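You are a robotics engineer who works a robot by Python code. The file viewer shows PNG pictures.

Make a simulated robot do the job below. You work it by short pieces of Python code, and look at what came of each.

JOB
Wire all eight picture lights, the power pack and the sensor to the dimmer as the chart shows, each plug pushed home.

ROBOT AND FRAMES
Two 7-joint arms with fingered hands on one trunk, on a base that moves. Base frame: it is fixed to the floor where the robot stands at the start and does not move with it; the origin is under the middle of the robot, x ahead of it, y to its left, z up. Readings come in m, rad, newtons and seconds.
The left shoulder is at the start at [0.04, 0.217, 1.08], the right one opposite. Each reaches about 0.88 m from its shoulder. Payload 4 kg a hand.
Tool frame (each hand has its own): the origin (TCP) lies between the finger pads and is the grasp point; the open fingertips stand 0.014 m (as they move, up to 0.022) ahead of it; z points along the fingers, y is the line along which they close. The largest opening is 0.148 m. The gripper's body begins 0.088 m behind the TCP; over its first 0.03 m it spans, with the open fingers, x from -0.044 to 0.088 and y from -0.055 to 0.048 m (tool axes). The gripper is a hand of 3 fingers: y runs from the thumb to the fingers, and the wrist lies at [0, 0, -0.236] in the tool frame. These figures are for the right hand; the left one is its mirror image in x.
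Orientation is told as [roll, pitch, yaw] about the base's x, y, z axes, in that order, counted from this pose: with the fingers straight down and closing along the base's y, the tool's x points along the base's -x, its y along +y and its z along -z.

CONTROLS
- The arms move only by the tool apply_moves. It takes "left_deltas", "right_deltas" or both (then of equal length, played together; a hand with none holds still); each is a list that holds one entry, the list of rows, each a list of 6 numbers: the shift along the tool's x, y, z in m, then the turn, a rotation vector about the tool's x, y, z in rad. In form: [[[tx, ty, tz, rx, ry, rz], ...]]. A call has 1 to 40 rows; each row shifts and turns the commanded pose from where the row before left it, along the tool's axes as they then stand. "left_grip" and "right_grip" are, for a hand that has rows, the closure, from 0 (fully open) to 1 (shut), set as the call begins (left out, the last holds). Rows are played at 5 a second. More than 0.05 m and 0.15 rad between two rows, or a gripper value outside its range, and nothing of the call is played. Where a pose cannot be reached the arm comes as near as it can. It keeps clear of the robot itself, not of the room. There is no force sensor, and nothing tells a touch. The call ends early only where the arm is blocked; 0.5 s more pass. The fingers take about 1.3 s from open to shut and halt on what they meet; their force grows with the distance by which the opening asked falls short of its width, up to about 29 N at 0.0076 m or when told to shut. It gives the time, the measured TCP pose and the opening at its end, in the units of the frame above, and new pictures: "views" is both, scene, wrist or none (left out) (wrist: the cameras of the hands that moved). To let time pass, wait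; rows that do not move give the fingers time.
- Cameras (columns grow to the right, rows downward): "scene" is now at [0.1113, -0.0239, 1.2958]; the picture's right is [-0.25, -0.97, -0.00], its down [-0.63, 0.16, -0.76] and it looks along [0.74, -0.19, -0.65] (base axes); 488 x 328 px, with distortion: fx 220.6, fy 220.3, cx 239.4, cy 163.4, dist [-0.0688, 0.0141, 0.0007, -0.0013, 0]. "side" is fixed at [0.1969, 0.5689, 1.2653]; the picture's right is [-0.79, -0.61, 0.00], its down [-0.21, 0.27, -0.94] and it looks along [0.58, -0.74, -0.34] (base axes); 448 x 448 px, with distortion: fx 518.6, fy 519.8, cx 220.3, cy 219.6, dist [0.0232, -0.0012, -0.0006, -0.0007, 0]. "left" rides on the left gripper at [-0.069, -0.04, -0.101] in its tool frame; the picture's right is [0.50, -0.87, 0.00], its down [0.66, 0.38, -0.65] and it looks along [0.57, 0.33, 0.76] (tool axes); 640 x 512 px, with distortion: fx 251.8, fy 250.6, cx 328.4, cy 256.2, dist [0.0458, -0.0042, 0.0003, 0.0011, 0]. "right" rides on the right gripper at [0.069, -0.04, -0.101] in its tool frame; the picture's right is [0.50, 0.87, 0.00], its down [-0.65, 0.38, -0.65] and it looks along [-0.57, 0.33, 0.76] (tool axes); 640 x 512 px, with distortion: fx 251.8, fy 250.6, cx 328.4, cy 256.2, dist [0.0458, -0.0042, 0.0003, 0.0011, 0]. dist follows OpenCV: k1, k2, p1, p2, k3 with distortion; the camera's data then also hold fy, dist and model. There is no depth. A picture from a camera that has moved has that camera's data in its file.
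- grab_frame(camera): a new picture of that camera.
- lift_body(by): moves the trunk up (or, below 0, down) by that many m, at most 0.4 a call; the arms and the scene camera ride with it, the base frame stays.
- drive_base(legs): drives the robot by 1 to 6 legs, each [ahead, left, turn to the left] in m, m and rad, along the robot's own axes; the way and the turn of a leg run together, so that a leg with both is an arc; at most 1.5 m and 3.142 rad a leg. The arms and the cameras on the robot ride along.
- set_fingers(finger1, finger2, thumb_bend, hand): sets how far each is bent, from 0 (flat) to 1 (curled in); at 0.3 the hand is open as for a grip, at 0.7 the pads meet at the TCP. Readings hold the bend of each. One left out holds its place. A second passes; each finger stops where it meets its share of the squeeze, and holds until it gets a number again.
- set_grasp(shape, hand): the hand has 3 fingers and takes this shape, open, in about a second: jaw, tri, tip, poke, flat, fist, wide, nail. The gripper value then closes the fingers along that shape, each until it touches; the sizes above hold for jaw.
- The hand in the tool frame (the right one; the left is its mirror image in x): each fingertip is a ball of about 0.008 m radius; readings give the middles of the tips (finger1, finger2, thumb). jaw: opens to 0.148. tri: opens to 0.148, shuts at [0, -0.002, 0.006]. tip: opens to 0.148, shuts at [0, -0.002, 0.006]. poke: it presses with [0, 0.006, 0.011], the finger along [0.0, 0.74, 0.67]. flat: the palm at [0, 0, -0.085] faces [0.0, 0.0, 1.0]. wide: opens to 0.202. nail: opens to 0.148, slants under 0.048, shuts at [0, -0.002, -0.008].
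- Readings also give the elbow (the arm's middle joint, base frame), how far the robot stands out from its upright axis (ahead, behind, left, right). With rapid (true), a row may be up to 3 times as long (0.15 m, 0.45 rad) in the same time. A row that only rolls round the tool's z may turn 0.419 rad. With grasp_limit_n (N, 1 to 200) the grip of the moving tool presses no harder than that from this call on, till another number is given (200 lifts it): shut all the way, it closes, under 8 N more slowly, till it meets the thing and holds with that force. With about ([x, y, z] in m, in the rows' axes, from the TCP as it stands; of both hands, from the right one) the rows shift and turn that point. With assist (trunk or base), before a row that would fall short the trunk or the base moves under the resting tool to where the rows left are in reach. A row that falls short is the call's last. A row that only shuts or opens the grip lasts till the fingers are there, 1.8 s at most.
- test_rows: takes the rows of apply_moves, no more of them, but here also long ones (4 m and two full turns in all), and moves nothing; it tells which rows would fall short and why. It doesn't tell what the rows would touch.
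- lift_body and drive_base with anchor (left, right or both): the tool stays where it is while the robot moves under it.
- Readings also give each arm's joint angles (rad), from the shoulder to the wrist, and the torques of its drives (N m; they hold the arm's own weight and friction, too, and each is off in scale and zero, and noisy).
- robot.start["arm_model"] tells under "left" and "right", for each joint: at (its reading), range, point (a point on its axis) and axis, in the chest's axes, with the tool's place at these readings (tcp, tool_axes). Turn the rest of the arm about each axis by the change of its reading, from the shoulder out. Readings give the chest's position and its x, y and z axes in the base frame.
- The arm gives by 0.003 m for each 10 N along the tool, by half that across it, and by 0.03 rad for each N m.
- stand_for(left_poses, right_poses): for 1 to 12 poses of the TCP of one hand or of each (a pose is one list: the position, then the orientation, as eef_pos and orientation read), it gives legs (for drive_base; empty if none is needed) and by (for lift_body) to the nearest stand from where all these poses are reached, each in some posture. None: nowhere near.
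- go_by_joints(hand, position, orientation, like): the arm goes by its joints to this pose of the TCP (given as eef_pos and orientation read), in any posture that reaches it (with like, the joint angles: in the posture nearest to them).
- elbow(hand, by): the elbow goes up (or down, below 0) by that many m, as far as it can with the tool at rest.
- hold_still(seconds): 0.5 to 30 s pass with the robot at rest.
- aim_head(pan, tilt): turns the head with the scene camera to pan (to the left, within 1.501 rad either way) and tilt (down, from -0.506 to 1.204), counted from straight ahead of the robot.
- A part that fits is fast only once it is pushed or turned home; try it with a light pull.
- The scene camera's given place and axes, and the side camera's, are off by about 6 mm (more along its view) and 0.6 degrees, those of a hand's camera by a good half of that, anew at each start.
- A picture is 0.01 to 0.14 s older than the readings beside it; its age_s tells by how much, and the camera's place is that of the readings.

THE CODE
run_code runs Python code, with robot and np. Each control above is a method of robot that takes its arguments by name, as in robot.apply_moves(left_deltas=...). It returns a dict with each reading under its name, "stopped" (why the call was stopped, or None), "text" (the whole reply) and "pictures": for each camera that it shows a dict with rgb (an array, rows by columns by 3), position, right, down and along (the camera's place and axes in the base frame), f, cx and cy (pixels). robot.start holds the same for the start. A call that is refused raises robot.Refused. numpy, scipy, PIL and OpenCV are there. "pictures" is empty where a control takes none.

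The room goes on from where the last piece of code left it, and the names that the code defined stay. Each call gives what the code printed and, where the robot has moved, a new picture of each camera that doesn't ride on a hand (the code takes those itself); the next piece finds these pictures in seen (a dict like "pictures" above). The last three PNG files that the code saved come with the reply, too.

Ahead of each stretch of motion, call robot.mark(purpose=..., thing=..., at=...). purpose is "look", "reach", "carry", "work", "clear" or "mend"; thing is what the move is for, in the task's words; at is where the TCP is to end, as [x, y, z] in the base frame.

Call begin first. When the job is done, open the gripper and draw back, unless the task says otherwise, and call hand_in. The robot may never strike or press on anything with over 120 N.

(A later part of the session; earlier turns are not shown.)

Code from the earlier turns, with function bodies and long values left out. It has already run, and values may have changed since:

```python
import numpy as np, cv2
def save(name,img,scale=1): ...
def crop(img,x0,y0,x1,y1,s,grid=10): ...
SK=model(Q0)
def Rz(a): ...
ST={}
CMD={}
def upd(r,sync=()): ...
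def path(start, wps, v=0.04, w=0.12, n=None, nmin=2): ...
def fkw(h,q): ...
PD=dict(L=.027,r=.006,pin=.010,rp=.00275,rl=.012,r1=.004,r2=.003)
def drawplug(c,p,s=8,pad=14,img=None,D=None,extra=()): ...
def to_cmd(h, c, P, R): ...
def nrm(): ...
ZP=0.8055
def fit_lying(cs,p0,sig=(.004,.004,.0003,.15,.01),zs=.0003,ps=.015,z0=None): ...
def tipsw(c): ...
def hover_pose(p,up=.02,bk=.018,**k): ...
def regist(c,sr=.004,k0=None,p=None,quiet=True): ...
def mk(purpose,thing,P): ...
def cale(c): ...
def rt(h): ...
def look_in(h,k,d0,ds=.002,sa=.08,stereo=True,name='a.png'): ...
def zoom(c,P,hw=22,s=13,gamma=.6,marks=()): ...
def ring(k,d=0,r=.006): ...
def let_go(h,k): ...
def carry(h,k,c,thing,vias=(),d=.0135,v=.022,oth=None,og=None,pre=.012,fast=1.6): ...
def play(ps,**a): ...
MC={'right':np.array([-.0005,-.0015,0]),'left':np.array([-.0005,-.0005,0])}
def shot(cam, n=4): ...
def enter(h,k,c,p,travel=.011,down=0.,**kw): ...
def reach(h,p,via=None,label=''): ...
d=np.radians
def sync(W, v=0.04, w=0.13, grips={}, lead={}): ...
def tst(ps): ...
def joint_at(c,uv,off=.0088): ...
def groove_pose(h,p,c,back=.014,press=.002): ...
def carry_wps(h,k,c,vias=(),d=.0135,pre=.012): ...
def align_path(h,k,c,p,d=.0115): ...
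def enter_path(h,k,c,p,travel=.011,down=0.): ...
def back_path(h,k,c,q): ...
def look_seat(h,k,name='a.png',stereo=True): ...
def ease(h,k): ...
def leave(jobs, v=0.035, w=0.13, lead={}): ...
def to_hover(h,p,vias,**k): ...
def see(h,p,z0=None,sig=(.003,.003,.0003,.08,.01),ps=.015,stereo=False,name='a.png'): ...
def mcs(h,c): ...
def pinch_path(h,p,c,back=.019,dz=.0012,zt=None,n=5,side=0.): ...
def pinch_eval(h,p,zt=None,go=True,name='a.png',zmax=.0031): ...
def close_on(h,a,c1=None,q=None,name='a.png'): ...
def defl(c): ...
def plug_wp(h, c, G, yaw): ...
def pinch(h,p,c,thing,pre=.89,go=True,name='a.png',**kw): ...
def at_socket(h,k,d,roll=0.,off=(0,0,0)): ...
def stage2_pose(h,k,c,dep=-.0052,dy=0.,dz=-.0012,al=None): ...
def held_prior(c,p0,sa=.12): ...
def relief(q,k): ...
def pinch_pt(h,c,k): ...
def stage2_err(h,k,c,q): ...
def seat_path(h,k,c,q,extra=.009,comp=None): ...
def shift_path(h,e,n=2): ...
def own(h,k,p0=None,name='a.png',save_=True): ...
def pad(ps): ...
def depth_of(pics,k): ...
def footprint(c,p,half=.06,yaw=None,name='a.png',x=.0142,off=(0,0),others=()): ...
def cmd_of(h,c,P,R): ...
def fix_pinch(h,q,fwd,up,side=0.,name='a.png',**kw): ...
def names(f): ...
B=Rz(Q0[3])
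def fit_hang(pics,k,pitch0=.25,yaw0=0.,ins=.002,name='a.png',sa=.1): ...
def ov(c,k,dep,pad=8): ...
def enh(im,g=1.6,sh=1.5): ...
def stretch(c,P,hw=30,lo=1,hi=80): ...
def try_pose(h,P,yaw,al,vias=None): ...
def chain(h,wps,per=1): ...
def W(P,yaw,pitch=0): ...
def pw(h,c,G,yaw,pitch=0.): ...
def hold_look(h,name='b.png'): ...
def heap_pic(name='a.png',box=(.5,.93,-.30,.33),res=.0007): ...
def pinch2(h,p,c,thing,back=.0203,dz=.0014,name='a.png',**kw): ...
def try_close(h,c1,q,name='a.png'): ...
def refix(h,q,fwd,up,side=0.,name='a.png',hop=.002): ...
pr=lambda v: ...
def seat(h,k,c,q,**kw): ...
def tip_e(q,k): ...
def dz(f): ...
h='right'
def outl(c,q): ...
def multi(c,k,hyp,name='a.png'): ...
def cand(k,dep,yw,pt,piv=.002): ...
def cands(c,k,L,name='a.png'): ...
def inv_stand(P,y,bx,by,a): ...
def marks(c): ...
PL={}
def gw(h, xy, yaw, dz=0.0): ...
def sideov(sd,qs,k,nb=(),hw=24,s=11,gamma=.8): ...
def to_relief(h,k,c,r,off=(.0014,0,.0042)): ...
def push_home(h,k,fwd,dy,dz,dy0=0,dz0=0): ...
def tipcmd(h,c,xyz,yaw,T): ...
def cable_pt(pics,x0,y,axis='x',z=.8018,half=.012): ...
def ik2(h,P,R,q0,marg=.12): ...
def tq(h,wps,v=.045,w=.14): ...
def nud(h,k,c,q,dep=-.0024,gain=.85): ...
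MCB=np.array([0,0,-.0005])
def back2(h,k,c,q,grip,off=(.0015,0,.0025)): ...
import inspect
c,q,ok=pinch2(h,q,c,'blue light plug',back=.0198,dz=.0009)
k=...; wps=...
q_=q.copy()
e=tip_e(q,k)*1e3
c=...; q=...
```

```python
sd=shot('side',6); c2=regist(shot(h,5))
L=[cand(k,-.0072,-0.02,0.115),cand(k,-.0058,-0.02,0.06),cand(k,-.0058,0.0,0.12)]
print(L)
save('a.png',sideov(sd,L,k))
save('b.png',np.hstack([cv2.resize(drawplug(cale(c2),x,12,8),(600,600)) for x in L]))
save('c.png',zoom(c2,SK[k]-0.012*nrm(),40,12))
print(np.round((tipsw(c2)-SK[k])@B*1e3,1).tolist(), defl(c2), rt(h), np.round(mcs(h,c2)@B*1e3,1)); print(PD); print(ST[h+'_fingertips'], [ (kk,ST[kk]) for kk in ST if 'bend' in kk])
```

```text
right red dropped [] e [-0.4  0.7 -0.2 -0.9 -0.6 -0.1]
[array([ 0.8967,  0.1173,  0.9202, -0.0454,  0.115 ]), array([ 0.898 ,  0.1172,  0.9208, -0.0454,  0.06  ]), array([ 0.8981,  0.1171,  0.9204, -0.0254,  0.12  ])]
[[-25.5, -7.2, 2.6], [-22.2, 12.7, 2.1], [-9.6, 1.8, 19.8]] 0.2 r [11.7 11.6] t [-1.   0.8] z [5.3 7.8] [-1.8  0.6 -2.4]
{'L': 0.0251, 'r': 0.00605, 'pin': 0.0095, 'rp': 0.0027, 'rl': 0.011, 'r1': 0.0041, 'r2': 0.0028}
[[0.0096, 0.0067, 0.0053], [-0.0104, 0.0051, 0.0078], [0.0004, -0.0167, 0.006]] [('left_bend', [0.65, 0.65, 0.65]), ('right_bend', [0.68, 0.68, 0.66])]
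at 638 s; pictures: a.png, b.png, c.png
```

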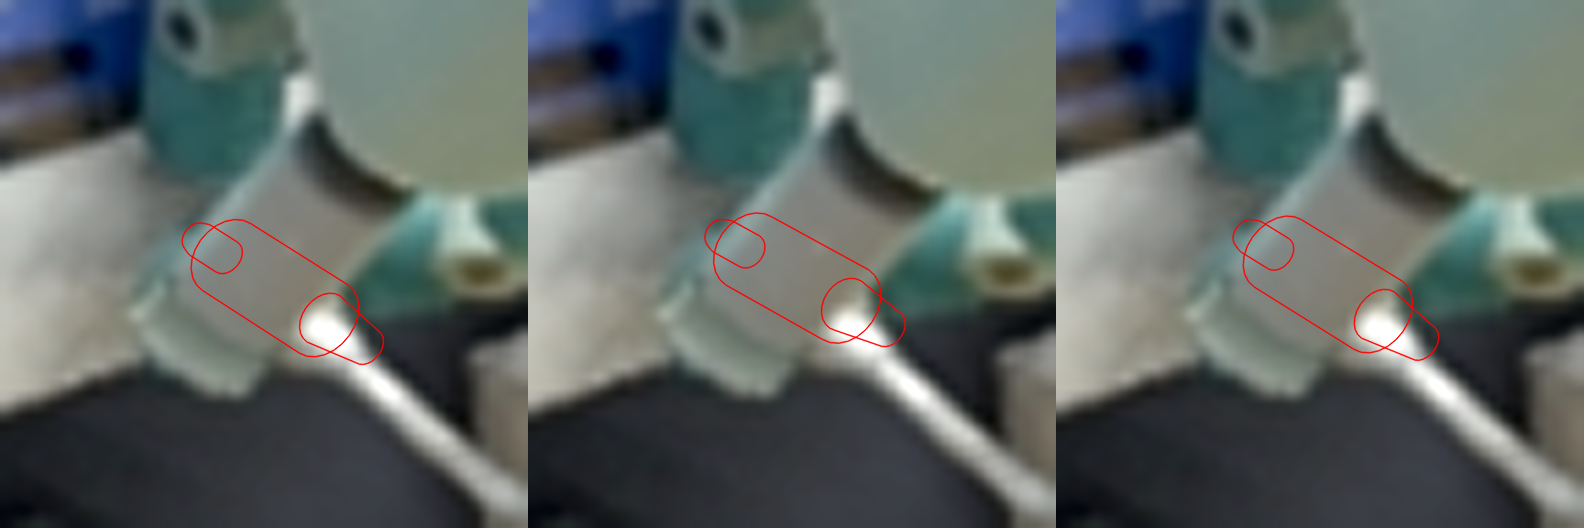

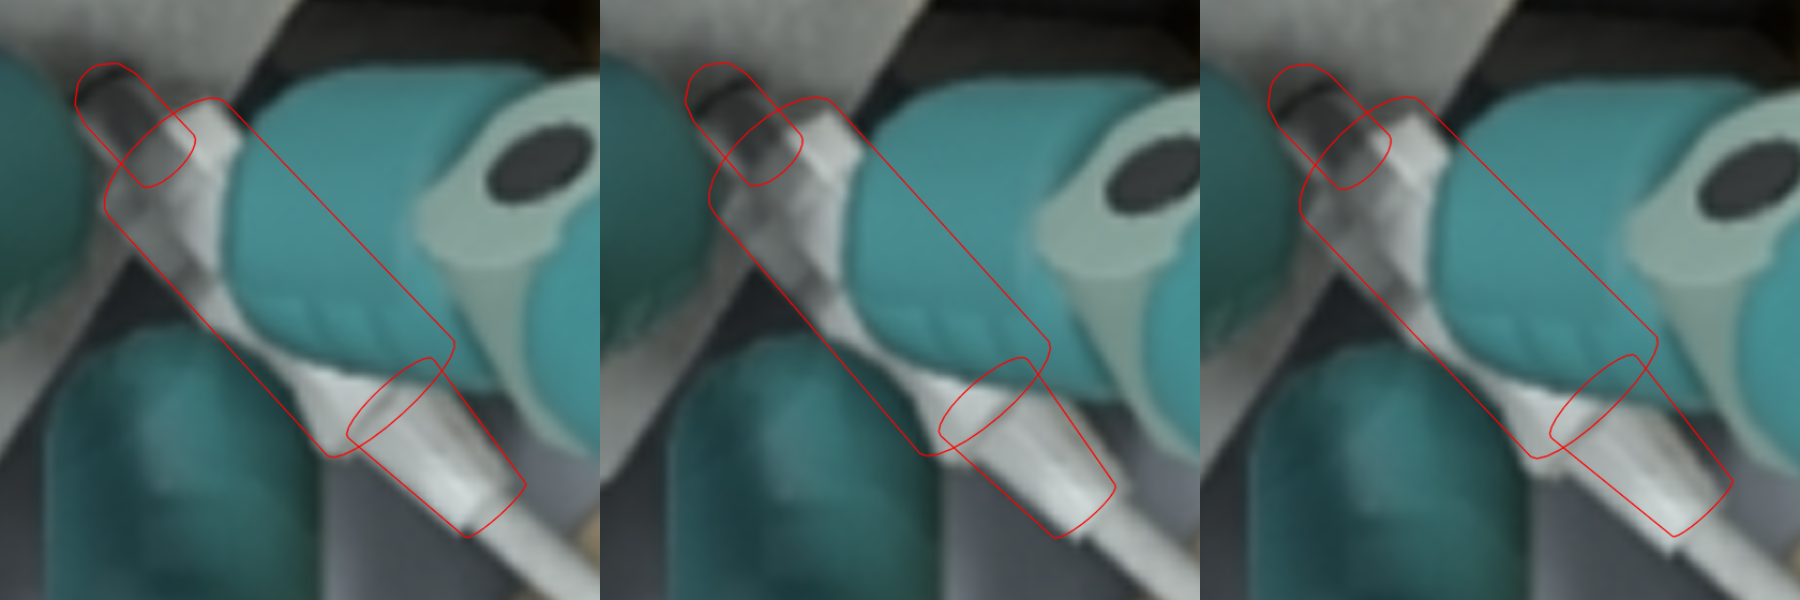

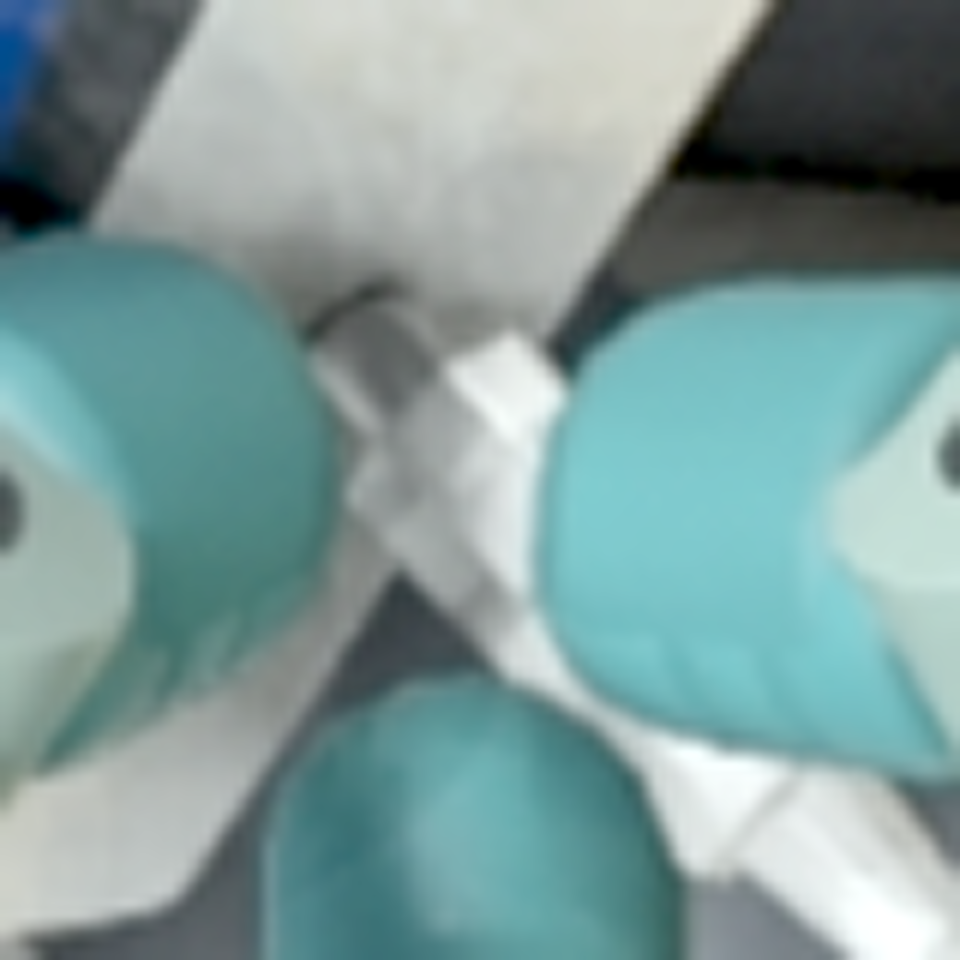

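```python
Pc,Rc=CMD[h]
E=[(0.4,-.5,1.8),(1.3,-1.0,3.3),(2.6,-1.2,3.8)]
play({h:[(Pc+B@np.array(e)*1e-3,Rc) for e in E]})
c,q,_=look_in(h,k,-.006,stereo=False,name='b.png')
print(rt(h),np.round((tipsw(c)-SK[k])@B*1e3,1).tolist())
sd=shot('side',6); save('a.png',sideov(sd,[q],k))
```

```text
right t=639.5 m-c [-1.1  0.6 -0. ] q [ 1.43  0.33 -1.56  1.59  1.18 -1.89 -0.95]
   right red dropped [] e [-0.4 -0.5 -0.   0.6 -0.6  0.3]
   edges [46] sd mm [0.45 0.34 0.46] deg [1.7 3. ]
   front vs blue: depth -7.1 side -0.4 up -1.1 | tip side -0.4 up -0.2 | yaw 0.0 pitch 5.7
  defl 0.5 ahead 13.2 side 1.1 up -9.0 | alpha 43.7 yaw-in-hand -0.8 F 4.6 thumb gap -1.0
r [11.7 12. ] t [-1.  -0.1] z [5.3 6.8] [[-22.0, -9.1, 6.9], [-20.2, 10.7, 6.2], [-7.0, 0.4, 22.5]]
at 640 s; pictures: scene, side, b.png, a.png
```

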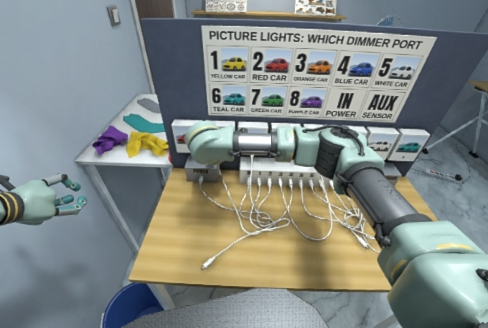

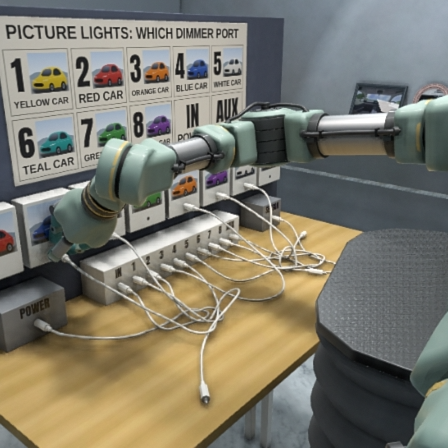

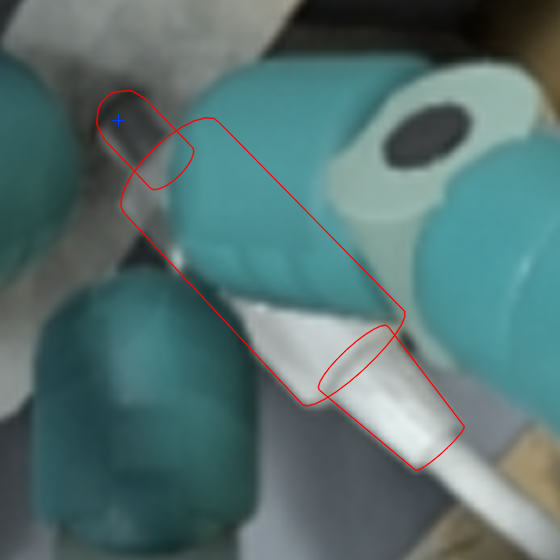

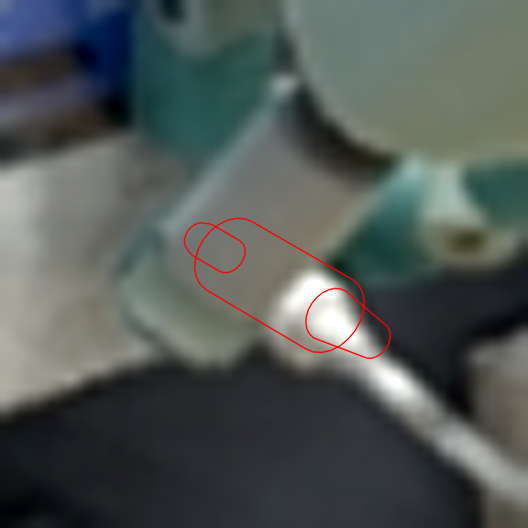

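```python
dz('back_path'); dz('pinch_pt'); dz('relief')
upd(robot.set_fingers(finger1=.645,finger2=.645,hand=h))
c=regist(shot(h,5)); sd=shot('side',6)
qs=multi(c,k,[(0.1,0,.0025),(0.18,-0.03,.002),(0.28,-0.05,.002)])
save('b.png',sideov(sd,qs,k))
```

```text
back_path (h, k, c, q) CMD h BINARY_SUBSCR UNPACK_SEQUENCE =>Pc, Rc; toolof c CALL UNPACK_SEQUENCE =>Pt, Rt; toolof c False CALL 0 BINARY_SUBSCR =>Pm, q; None 3 BINARY_SLICE SK k BINARY_SUBSCR - nrm CALL @ =>dep; Rz Q0 3 BINARY_SUBSCR CALL =>B; SK k BINARY_SUBSCR dep 0.0325 - nrm CALL * + BUILD_LIST (0, 0, -0.0012) LIST_EXTEND + =>Gt, Gt; Pt, Rt BUILD_LIST (0, 0.003, 0.006) LIST_EXTEND @ + - =>dd, B; T Pm, Pc - @ =>mc, B; T MC h BINARY_SUBSCR @ =>m0; Pc, dd + B, mc 0 BINARY_SUBSCR m0 0 BINARY_SUBSCR - mc 1 BINARY_SUBSCR m0 1 BINARY_SUBSCR - 0.5 * mc 2 BINARY_SUBSCR m0 2 BINARY_SUBSCR - 0.7 * BUILD_LIST @ + =>E, Pc; nrm CALL mc 0 BINARY_SUBSCR 0.0015 - * + =>A; A Rc BUILD_TUPLE A Rc BUILD_TUPLE BUILD_LIST (0.25, 0.6, 0.88, 1.0) GET_ITER a SWAP BUILD_LIST SWAP GET_ITER to L2 =>a; A E A - a * + Rc BUILD_TUPLE LIST_APPEND to L1 END_FOR POP_TOP SWAP =>a; + RETURN_VALUE SWAP POP_TOP SWAP =>a; RERAISE
pinch_pt (h, c, k) toolof c CALL UNPACK_SEQUENCE =>Pt, Rt; Rz Q0 3 BINARY_SUBSCR CALL T Pt, Rt TX h BINARY_SUBSCR 0.0022 0.005 BUILD_LIST @ + SK k BINARY_SUBSCR - @ RETURN_VALUE
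relief (q, k) Rz Q0 3 BINARY_SUBSCR CALL T q None 3 BINARY_SLICE 0.033 Rplug q 3 BINARY_SUBSCR q 4 BINARY_SUBSCR CALL None None BUILD_SLICE 0 BUILD_TUPLE BINARY_SUBSCR * - SK k BINARY_SUBSCR - @ RETURN_VALUE
   right red dropped [] e [-0.4  0.6 -0.2 -0.9 -0.6 -0.1]
   edges [26] sd mm [0.71 0.38 0.48] deg [1.1 1.3]
   front vs blue: depth -7.3 side 0.5 up -0.4 | tip side 0.3 up 0.4 | yaw -1.0 pitch 5.1
   edges [12] sd mm [1.   0.46 0.51] deg [1.2 1.4]
   front vs blue: depth -7.4 side 0.3 up -1.3 | tip side -0.0 up 0.4 | yaw -1.9 pitch 10.2
   edges [13] sd mm [1.   0.47 0.51] deg [1.2 1.4]
   front vs blue: depth -7.2 side 0.5 up -2.0 | tip side 0.0 up 0.6 | yaw -3.4 pitch 15.8
[[-40.2, 1.0, -3.4], [-39.9, 1.4, -7.2], [-38.9, 2.4, -10.9]] pinch [-18.   -0.3  10.8] [[-23.0, -15.3, 3.9], [-20.4, 15.4, 4.4], [-7.2, 0.5, 24.1]] m-c [ 0.1 -0.4 -1.5] -0.1 r [18.7 17.6] t [-1.4  0. ] z [5.9 7.1]
at 640 s; pictures: scene, side, c.png, a.png, b.png
```

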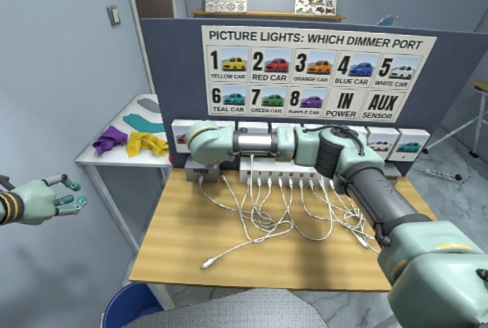

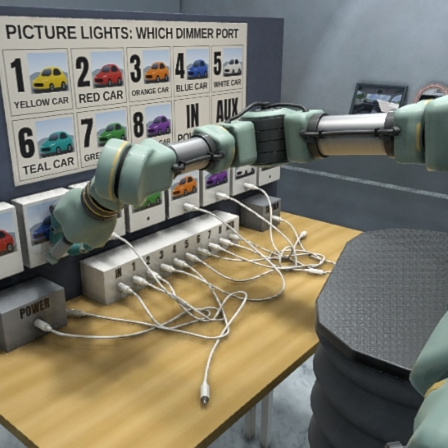

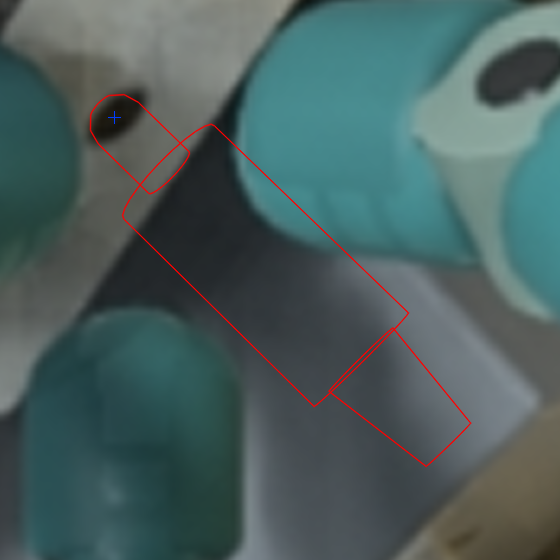

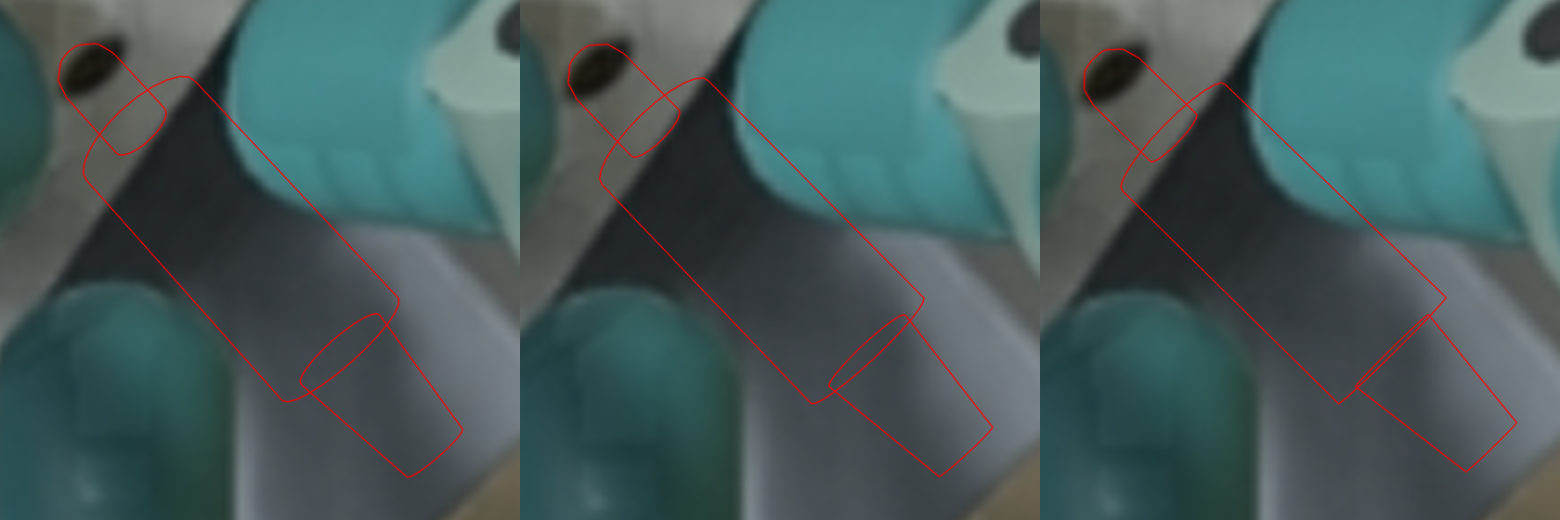

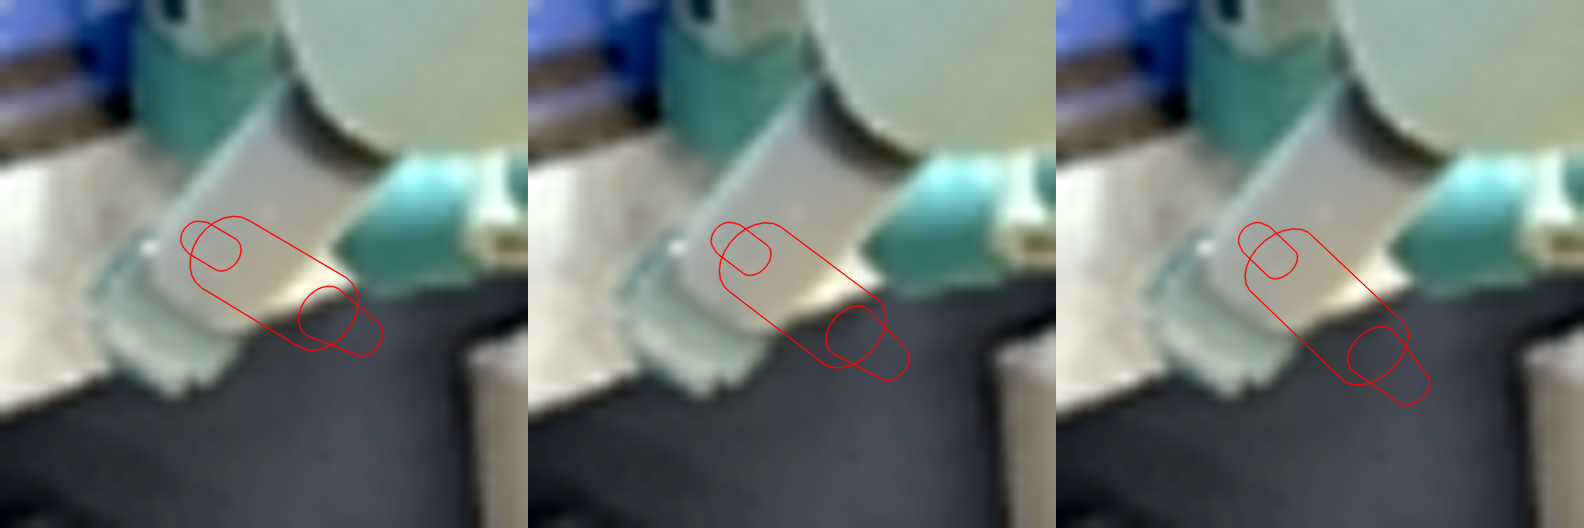

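```python
sc,sd=heap_pic('a.png',box=(0.55,0.94,-0.2,0.27),res=0.00052)
save('b.png',crop(sd['rgb'],30,260,270,420,6))
cw=regist(shot(h,5)); save('c.png',cw['rgb'],2)
```

```text
right red dropped [] e [-0.4  0.6 -0.2 -0.9 -0.6 -0.1]
at 640 s; pictures: a.png, b.png, c.png
```

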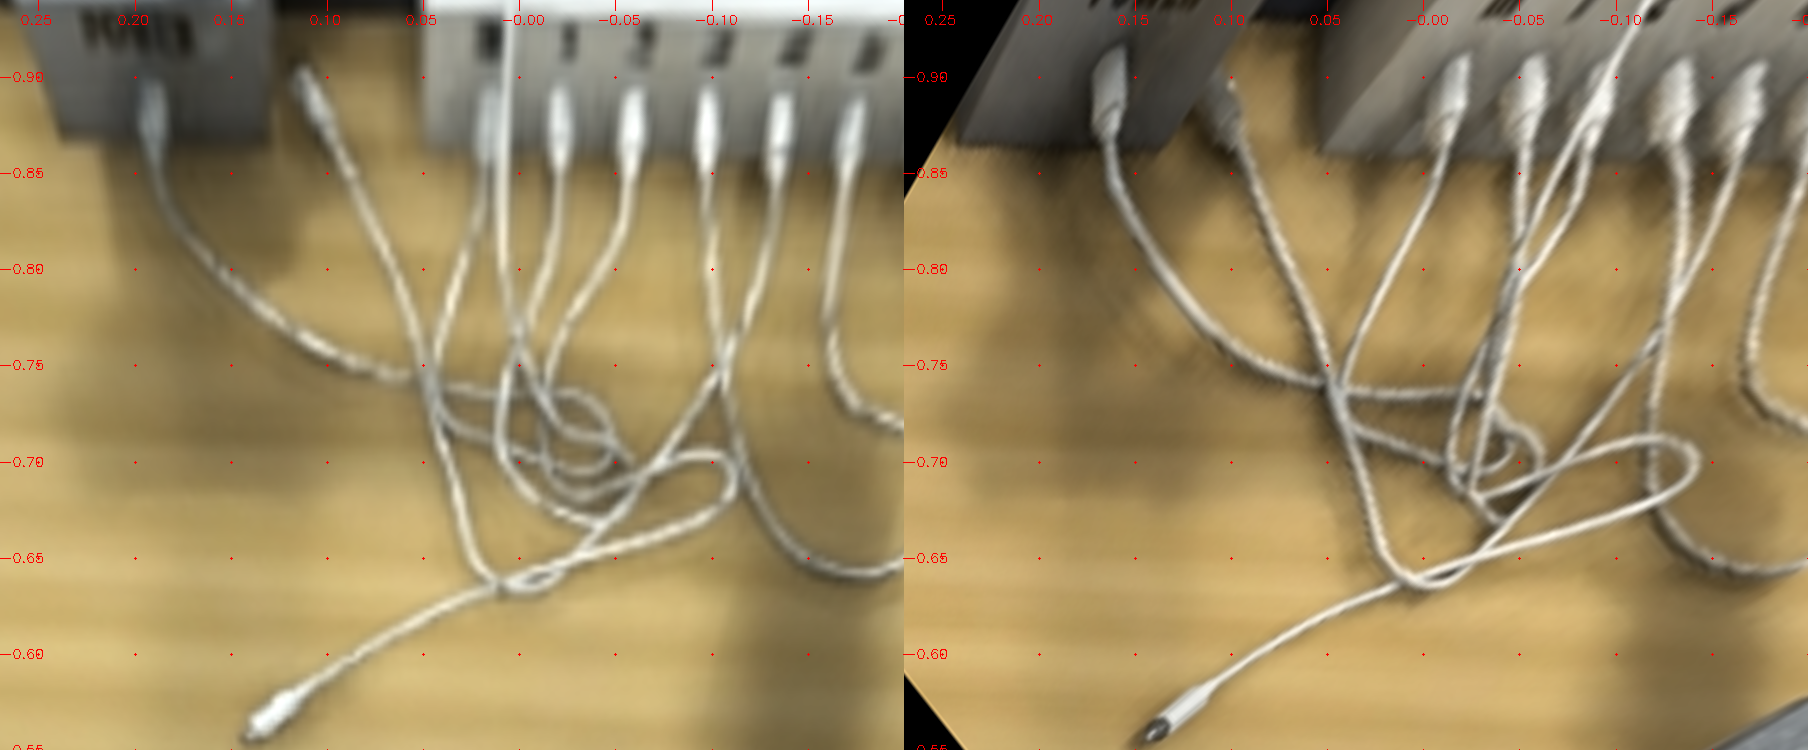

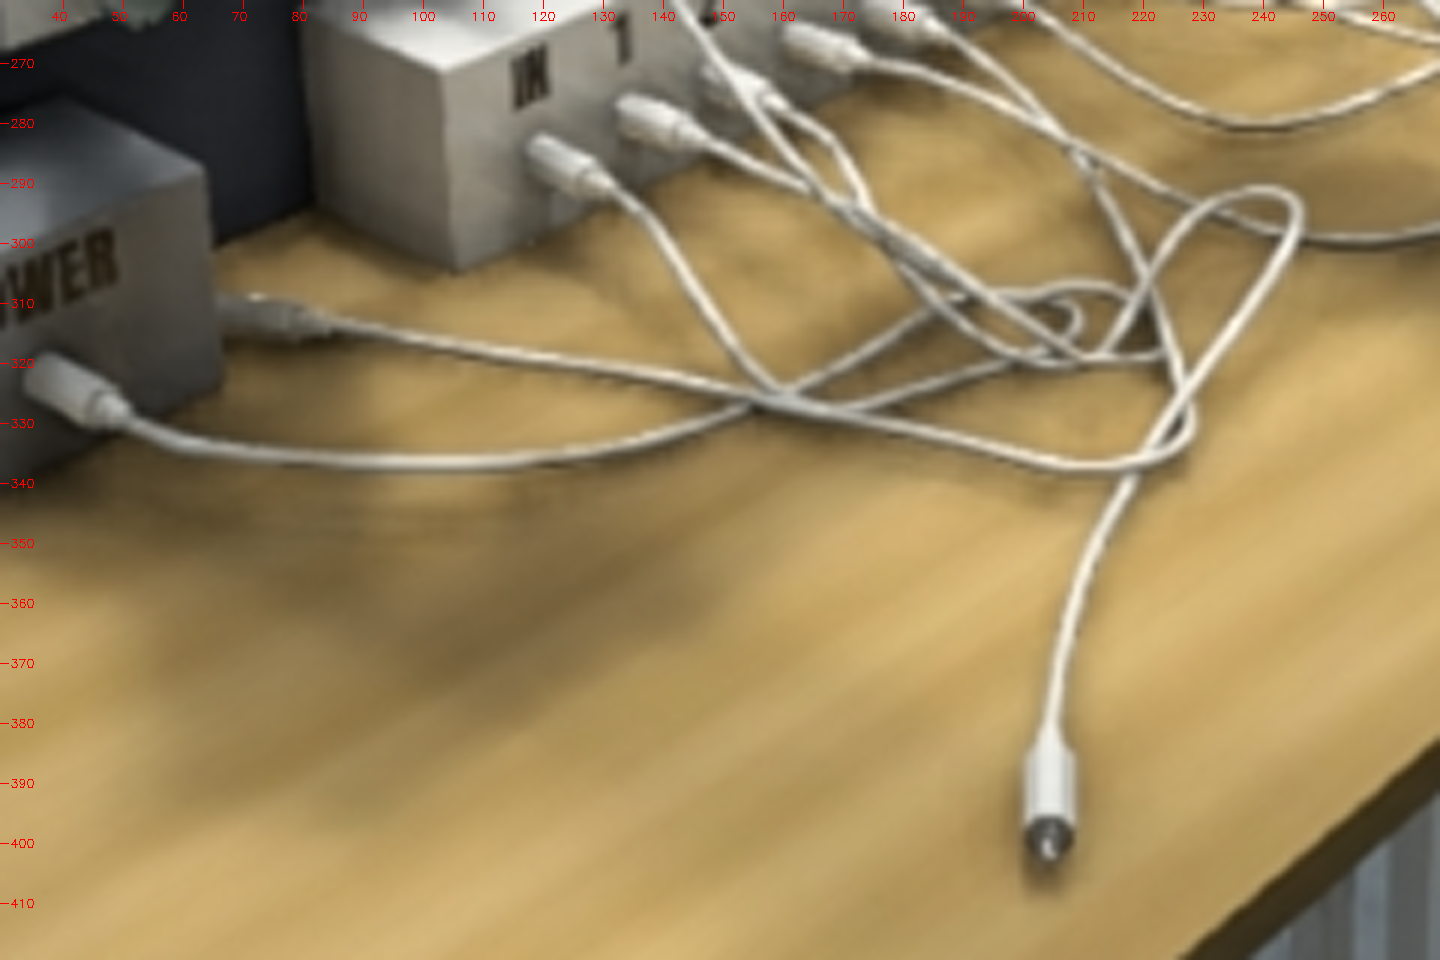

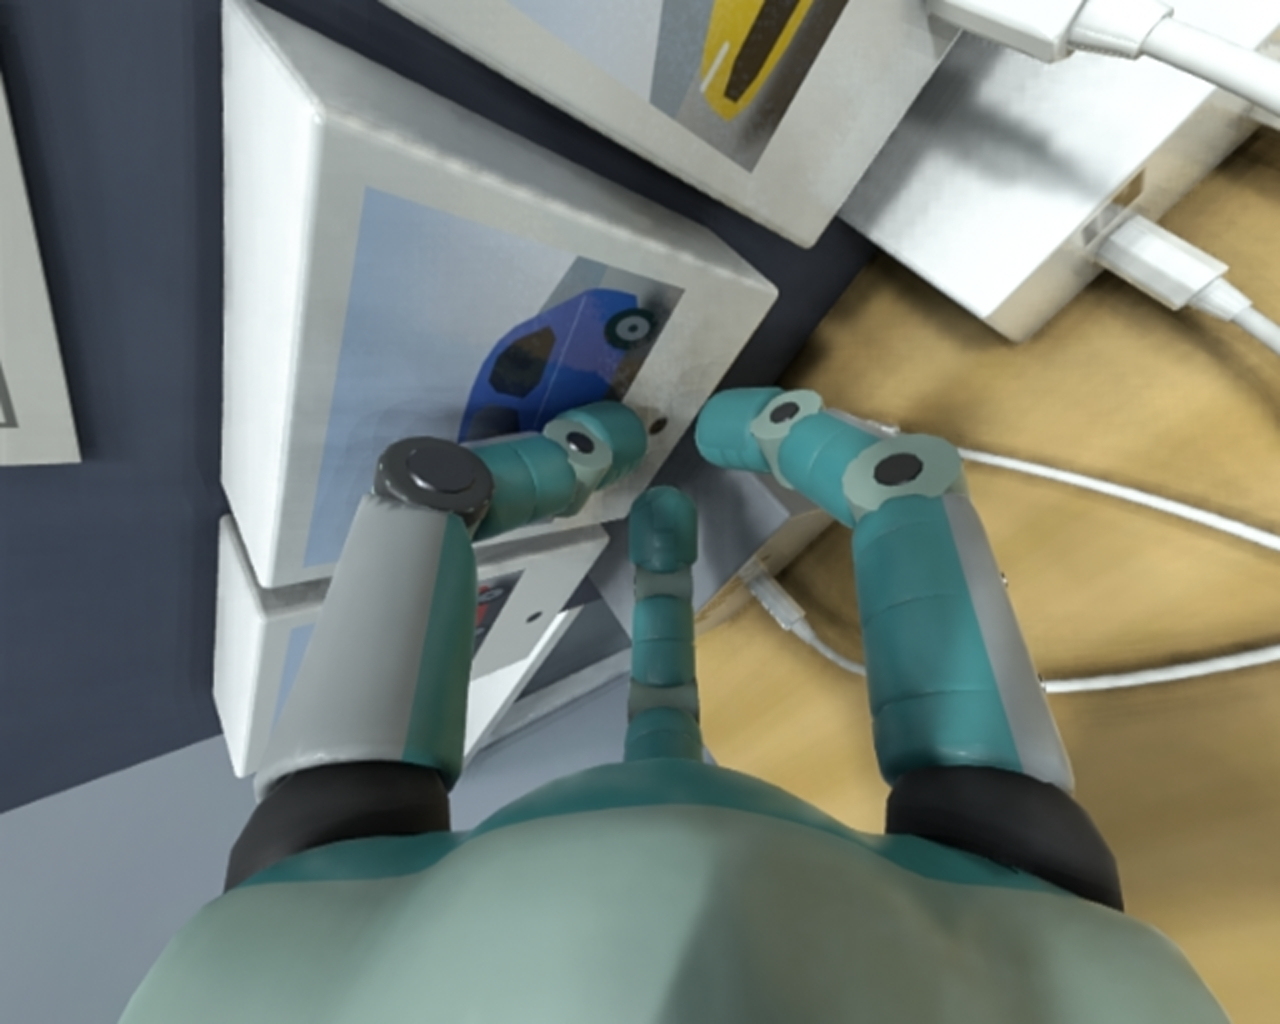

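```python
pb,cs_=fit_lying([sc,sd],np.array([.56,.137,ZP,d(127),0]))
im=[cv2.resize(drawplug(x,pb,14,14),(480,480)) for x in cs_]
pc,cs_=fit_lying([sc,sd],np.array([.90,.112,ZP,d(24),0]))
im+=[cv2.resize(drawplug(x,pc,14,14),(480,480)) for x in cs_]
save('a.png',np.hstack(im))
PL['b']=pb; PL['C2b']=pc
print(robot.start['arm_model']['right'].keys() if isinstance(robot.start['arm_model']['right'],dict) else robot.start['arm_model']['right'])
am=robot.start['arm_model']['right']
print({k_:v for k_,v in am.items() if k_ in('range',)} if isinstance(am,dict) and 'range' in am else am)
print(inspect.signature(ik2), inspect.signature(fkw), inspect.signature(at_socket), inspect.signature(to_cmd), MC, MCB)
G=groove_pose(h,pb,cw)
Pc,Rc=CMD[h]
wps=[(Pc+[-.025,0,.005],Rc),W((.76,.13,.93),30),W((.62,.12,.87),105),(G[0]+[0,0,.015],G[1])]
print(tq(h,wps))
wps=[(Pc+[-.025,0,.005],Rc),W((.85,.222,.93),-1.4),W((.885,.222,.93),-1.4)]
print(tq(h,wps))
```

```text
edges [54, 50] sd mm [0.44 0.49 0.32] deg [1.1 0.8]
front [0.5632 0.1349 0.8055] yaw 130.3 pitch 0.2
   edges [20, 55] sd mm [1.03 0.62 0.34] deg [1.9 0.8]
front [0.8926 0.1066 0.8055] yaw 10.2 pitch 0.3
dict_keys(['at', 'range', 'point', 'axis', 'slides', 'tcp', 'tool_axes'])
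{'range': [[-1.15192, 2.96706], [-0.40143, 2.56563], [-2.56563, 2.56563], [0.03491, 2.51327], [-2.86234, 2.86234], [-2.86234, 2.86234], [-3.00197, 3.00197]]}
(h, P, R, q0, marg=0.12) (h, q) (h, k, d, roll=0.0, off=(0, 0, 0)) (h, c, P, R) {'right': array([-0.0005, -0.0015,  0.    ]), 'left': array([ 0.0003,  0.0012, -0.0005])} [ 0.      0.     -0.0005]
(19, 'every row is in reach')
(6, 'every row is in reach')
at 640 s; pictures: scene, side, a.png
```

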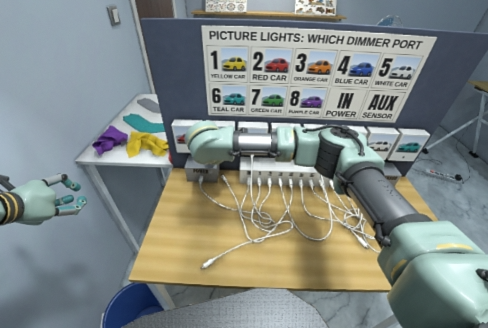

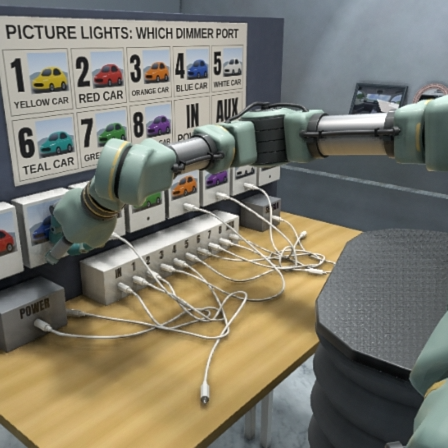

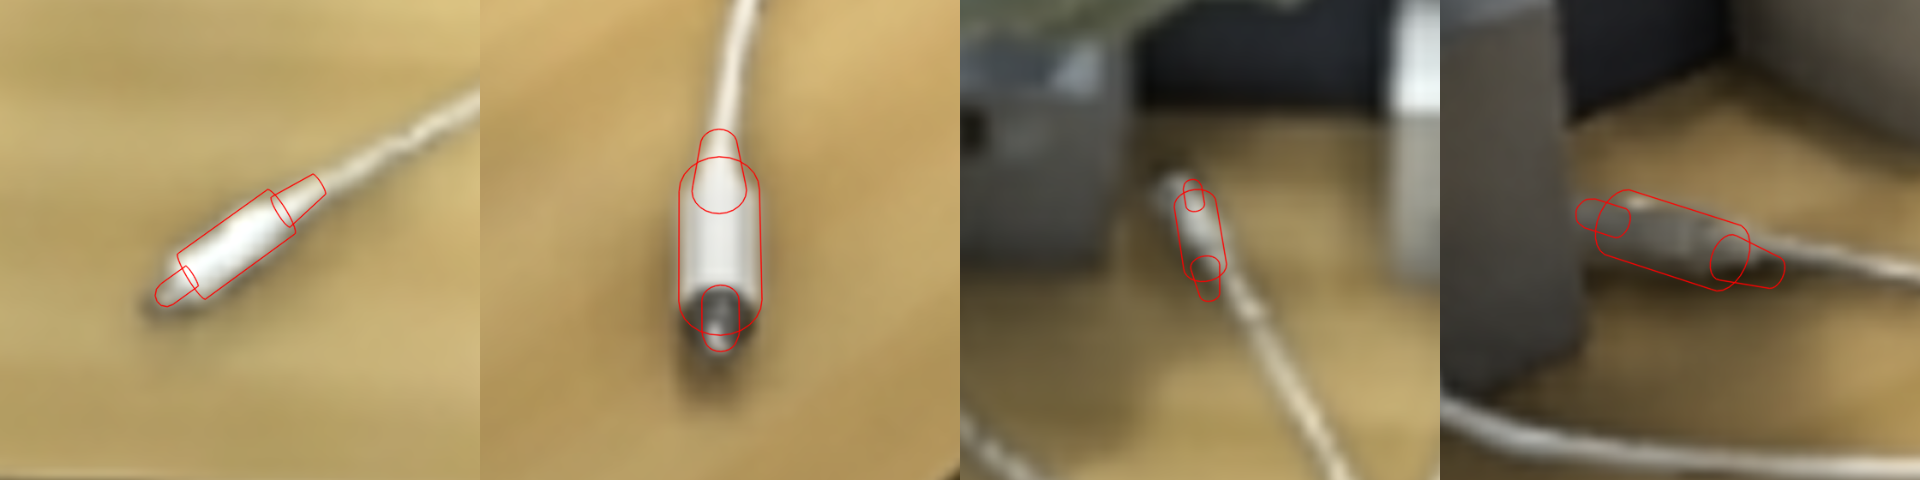

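```python
G=groove_pose(h,pb,cw,press=.0022)
Pc,Rc=CMD[h]
X=Rz(pb[3])[:,0]
wps=[(Pc+[-.028,0,.003],Rc),W((.76,.13,.93),32),W((.615,.118,.865),112),(G[0]+[0,0,.012],G[1]),G]
ps=path(CMD[h],wps,.045,.14)
print(len(ps),tst({h:ps}))
mk('mend','port 2 cable: draw its loop out of the way of the dropped blue plug',G[0])
play({h:ps[:2]})
play({h:ps[2:]},right_grip=.98)
c=regist(shot(h,4)); print(np.round(tipsw(c),4).tolist(),defl(c),rt(h))
save('a.png',np.hstack([cv2.resize(drawplug(cale(c),pb,10,20),(560,560)),cv2.resize(c['rgb'],(700,560))]))
```

```text
19 rows: every row is in reach
right fingertips at the last pose, as now bent (base frame): [[0.588, 0.13, 0.81], [0.563, 0.112, 0.81], [0.566, 0.131, 0.829]]
19 True
  right t=641.4 m-c [ 1.7 -1.8 -1.2] q [ 1.43  0.38 -1.57  1.82  1.21 -1.98 -0.86]
  right t=645.9 m-c [-0.9 -1.1  1.2] q [ 1.74  0.43 -2.48  1.81 -0.15  0.58 -2.25]
   right  dropped [] e [0. 0. 0. 0. 0. 0.]
[[0.578, 0.1306, 0.814], [0.5634, 0.1175, 0.8145], [0.5646, 0.1317, 0.8246]] 1.4 r [10.5 10.5] t [1.3 1.3] z [6.4 5.6]
at 646 s; pictures: scene, side, a.png
```

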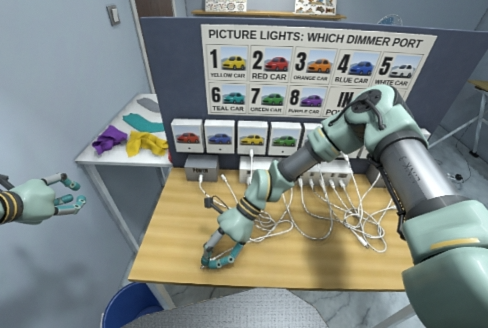

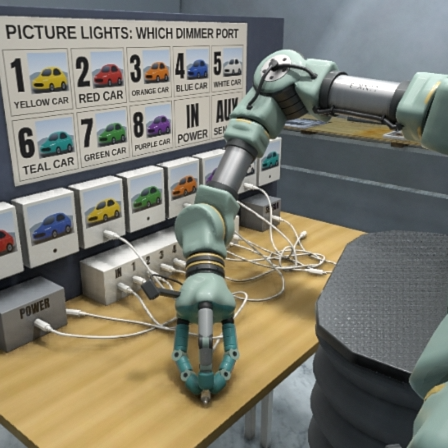

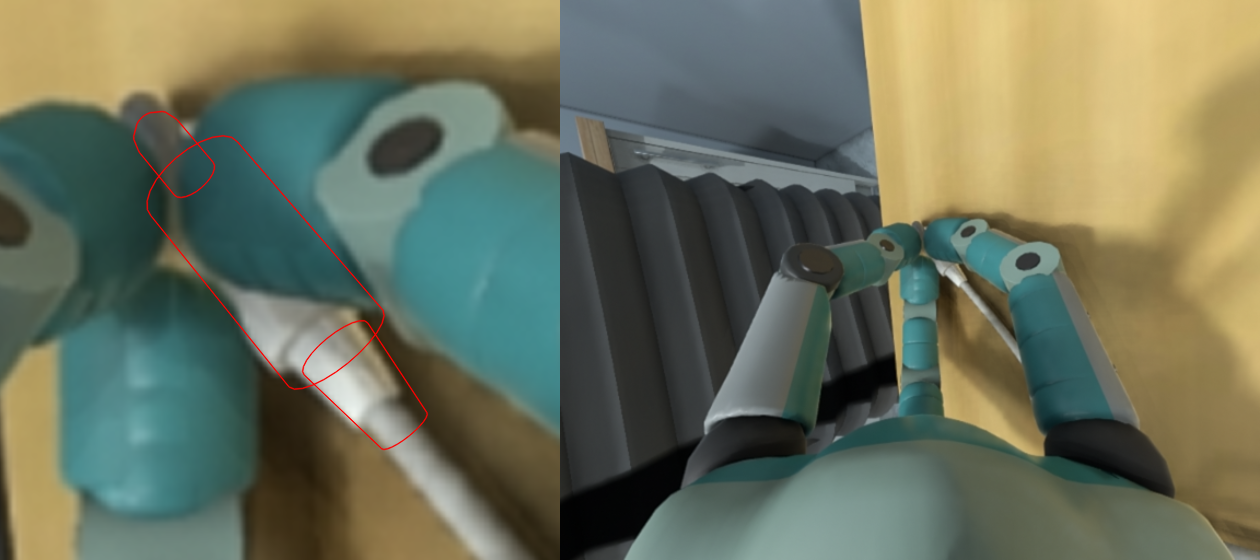

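```python
wps=[gw(h,(.573,.17),110,-.0008),gw(h,(.62,.235),86,-.0012),gw(h,(.71,.275),62,-.0012),gw(h,(.785,.283),46,-.0012)]
ps=path(CMD[h],wps,.032,.12)
print(len(ps),tst({h:ps}))
mk('carry','red light plug: slide it near its light',wps[-1][0])
play({h:ps})
c=regist(shot(h,4)); print(np.round(tipsw(c),4).tolist(),defl(c),rt(h))
save('b.png',c['rgb'],1.5)
sc,sd=heap_pic('a.png',box=(0.55,0.94,-0.15,0.33),res=0.00055)
```

```text
14 rows: every row is in reach
right fingertips at the last pose, as now bent (base frame): [[0.794, 0.275, 0.814], [0.78, 0.289, 0.814], [0.793, 0.289, 0.825]]
14 True
  right t=649.3 m-c [-0.7 -1.9  1.1] q [ 1.49  0.17 -2.04  1.57  0.68 -0.89 -1.34]
   right  dropped [] e [0. 0. 0. 0. 0. 0.]
[[0.792, 0.2748, 0.8141], [0.7767, 0.2871, 0.8131], [0.7904, 0.2879, 0.8245]] -0.8 r [11.  11.3] t [ 1.3 -0.8] z [6.1 5.3]
at 650 s; pictures: scene, side, b.png, a.png
```

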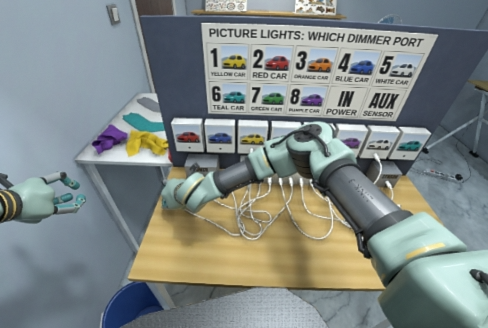

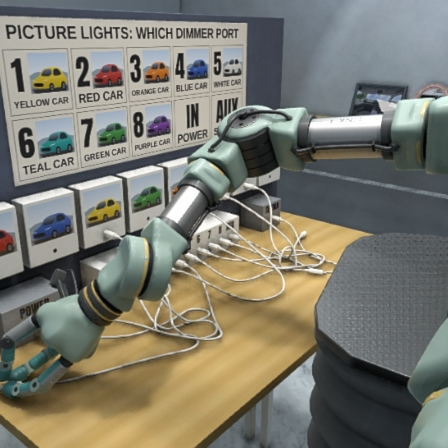

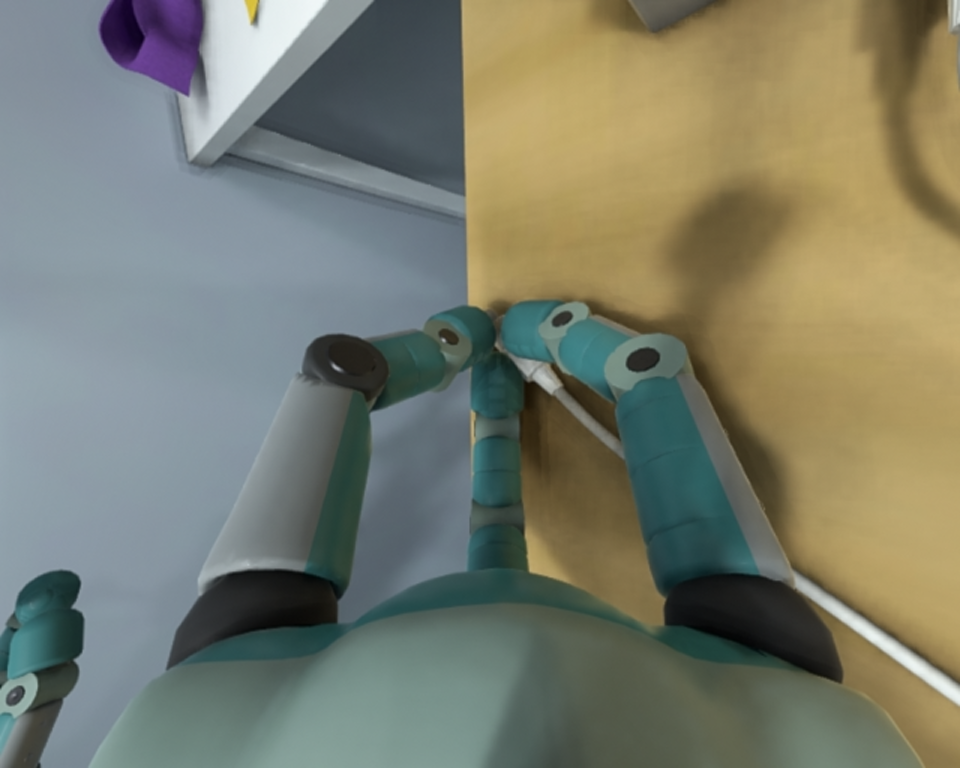

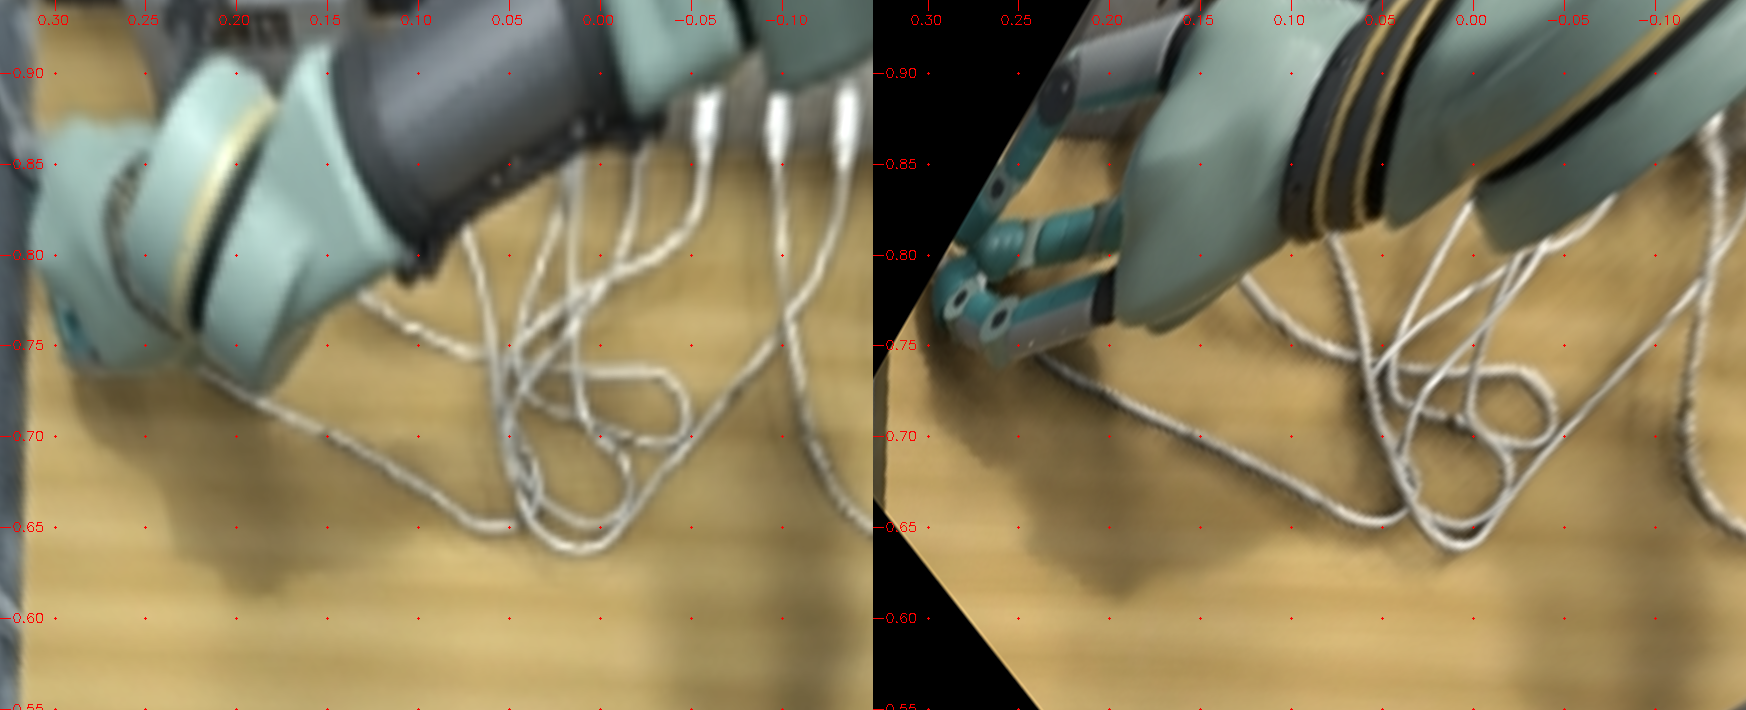

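```python
E=gw(h,(.823,.284),43,0.)
ps=path(CMD[h],[E],.03,.12)
play({h:ps})
X=Rz(d(46))[:,0]
p=np.array([.823+.0115*X[0]+.0,.284+.0115*X[1]-.002,ZP,d(46),0])
Hh=hover_pose(p,up=.016,bk=.014)
ps=path(CMD[h],[(CMD[h][0]+[0,0,.008],CMD[h][1]),Hh],.02,.12,n=4)
mk('reach','red light plug',Hh[0])
play({h:ps[:2]}); play({h:ps[2:]},right_grip=.878)
c,q=see(h,p,sig=(.005,.005,.0003,.15,.01))
```

```text
right t=650.8 m-c [ 1.4 -2.5  1.1] q [ 1.5   0.14 -2.05  1.42  0.72 -0.8  -1.4 ]
  right t=651.8 m-c [ 2.3 -1.6 -0.2] q [ 1.52  0.15 -2.05  1.44  0.73 -0.79 -1.41]
  right t=653.8 m-c [ 2.  -0.3 -0.3] q [ 1.53  0.21 -2.05  1.53  0.7  -0.8  -1.41]
   right  dropped [] e [0. 0. 0. 0. 0. 0.]
   edges [69] sd mm [0.1  0.34 0.34] deg [0.6 0.7]
front [0.83   0.2857 0.8054] yaw 57.3 pitch 0.0
at 654 s; pictures: scene, side, a.png
```

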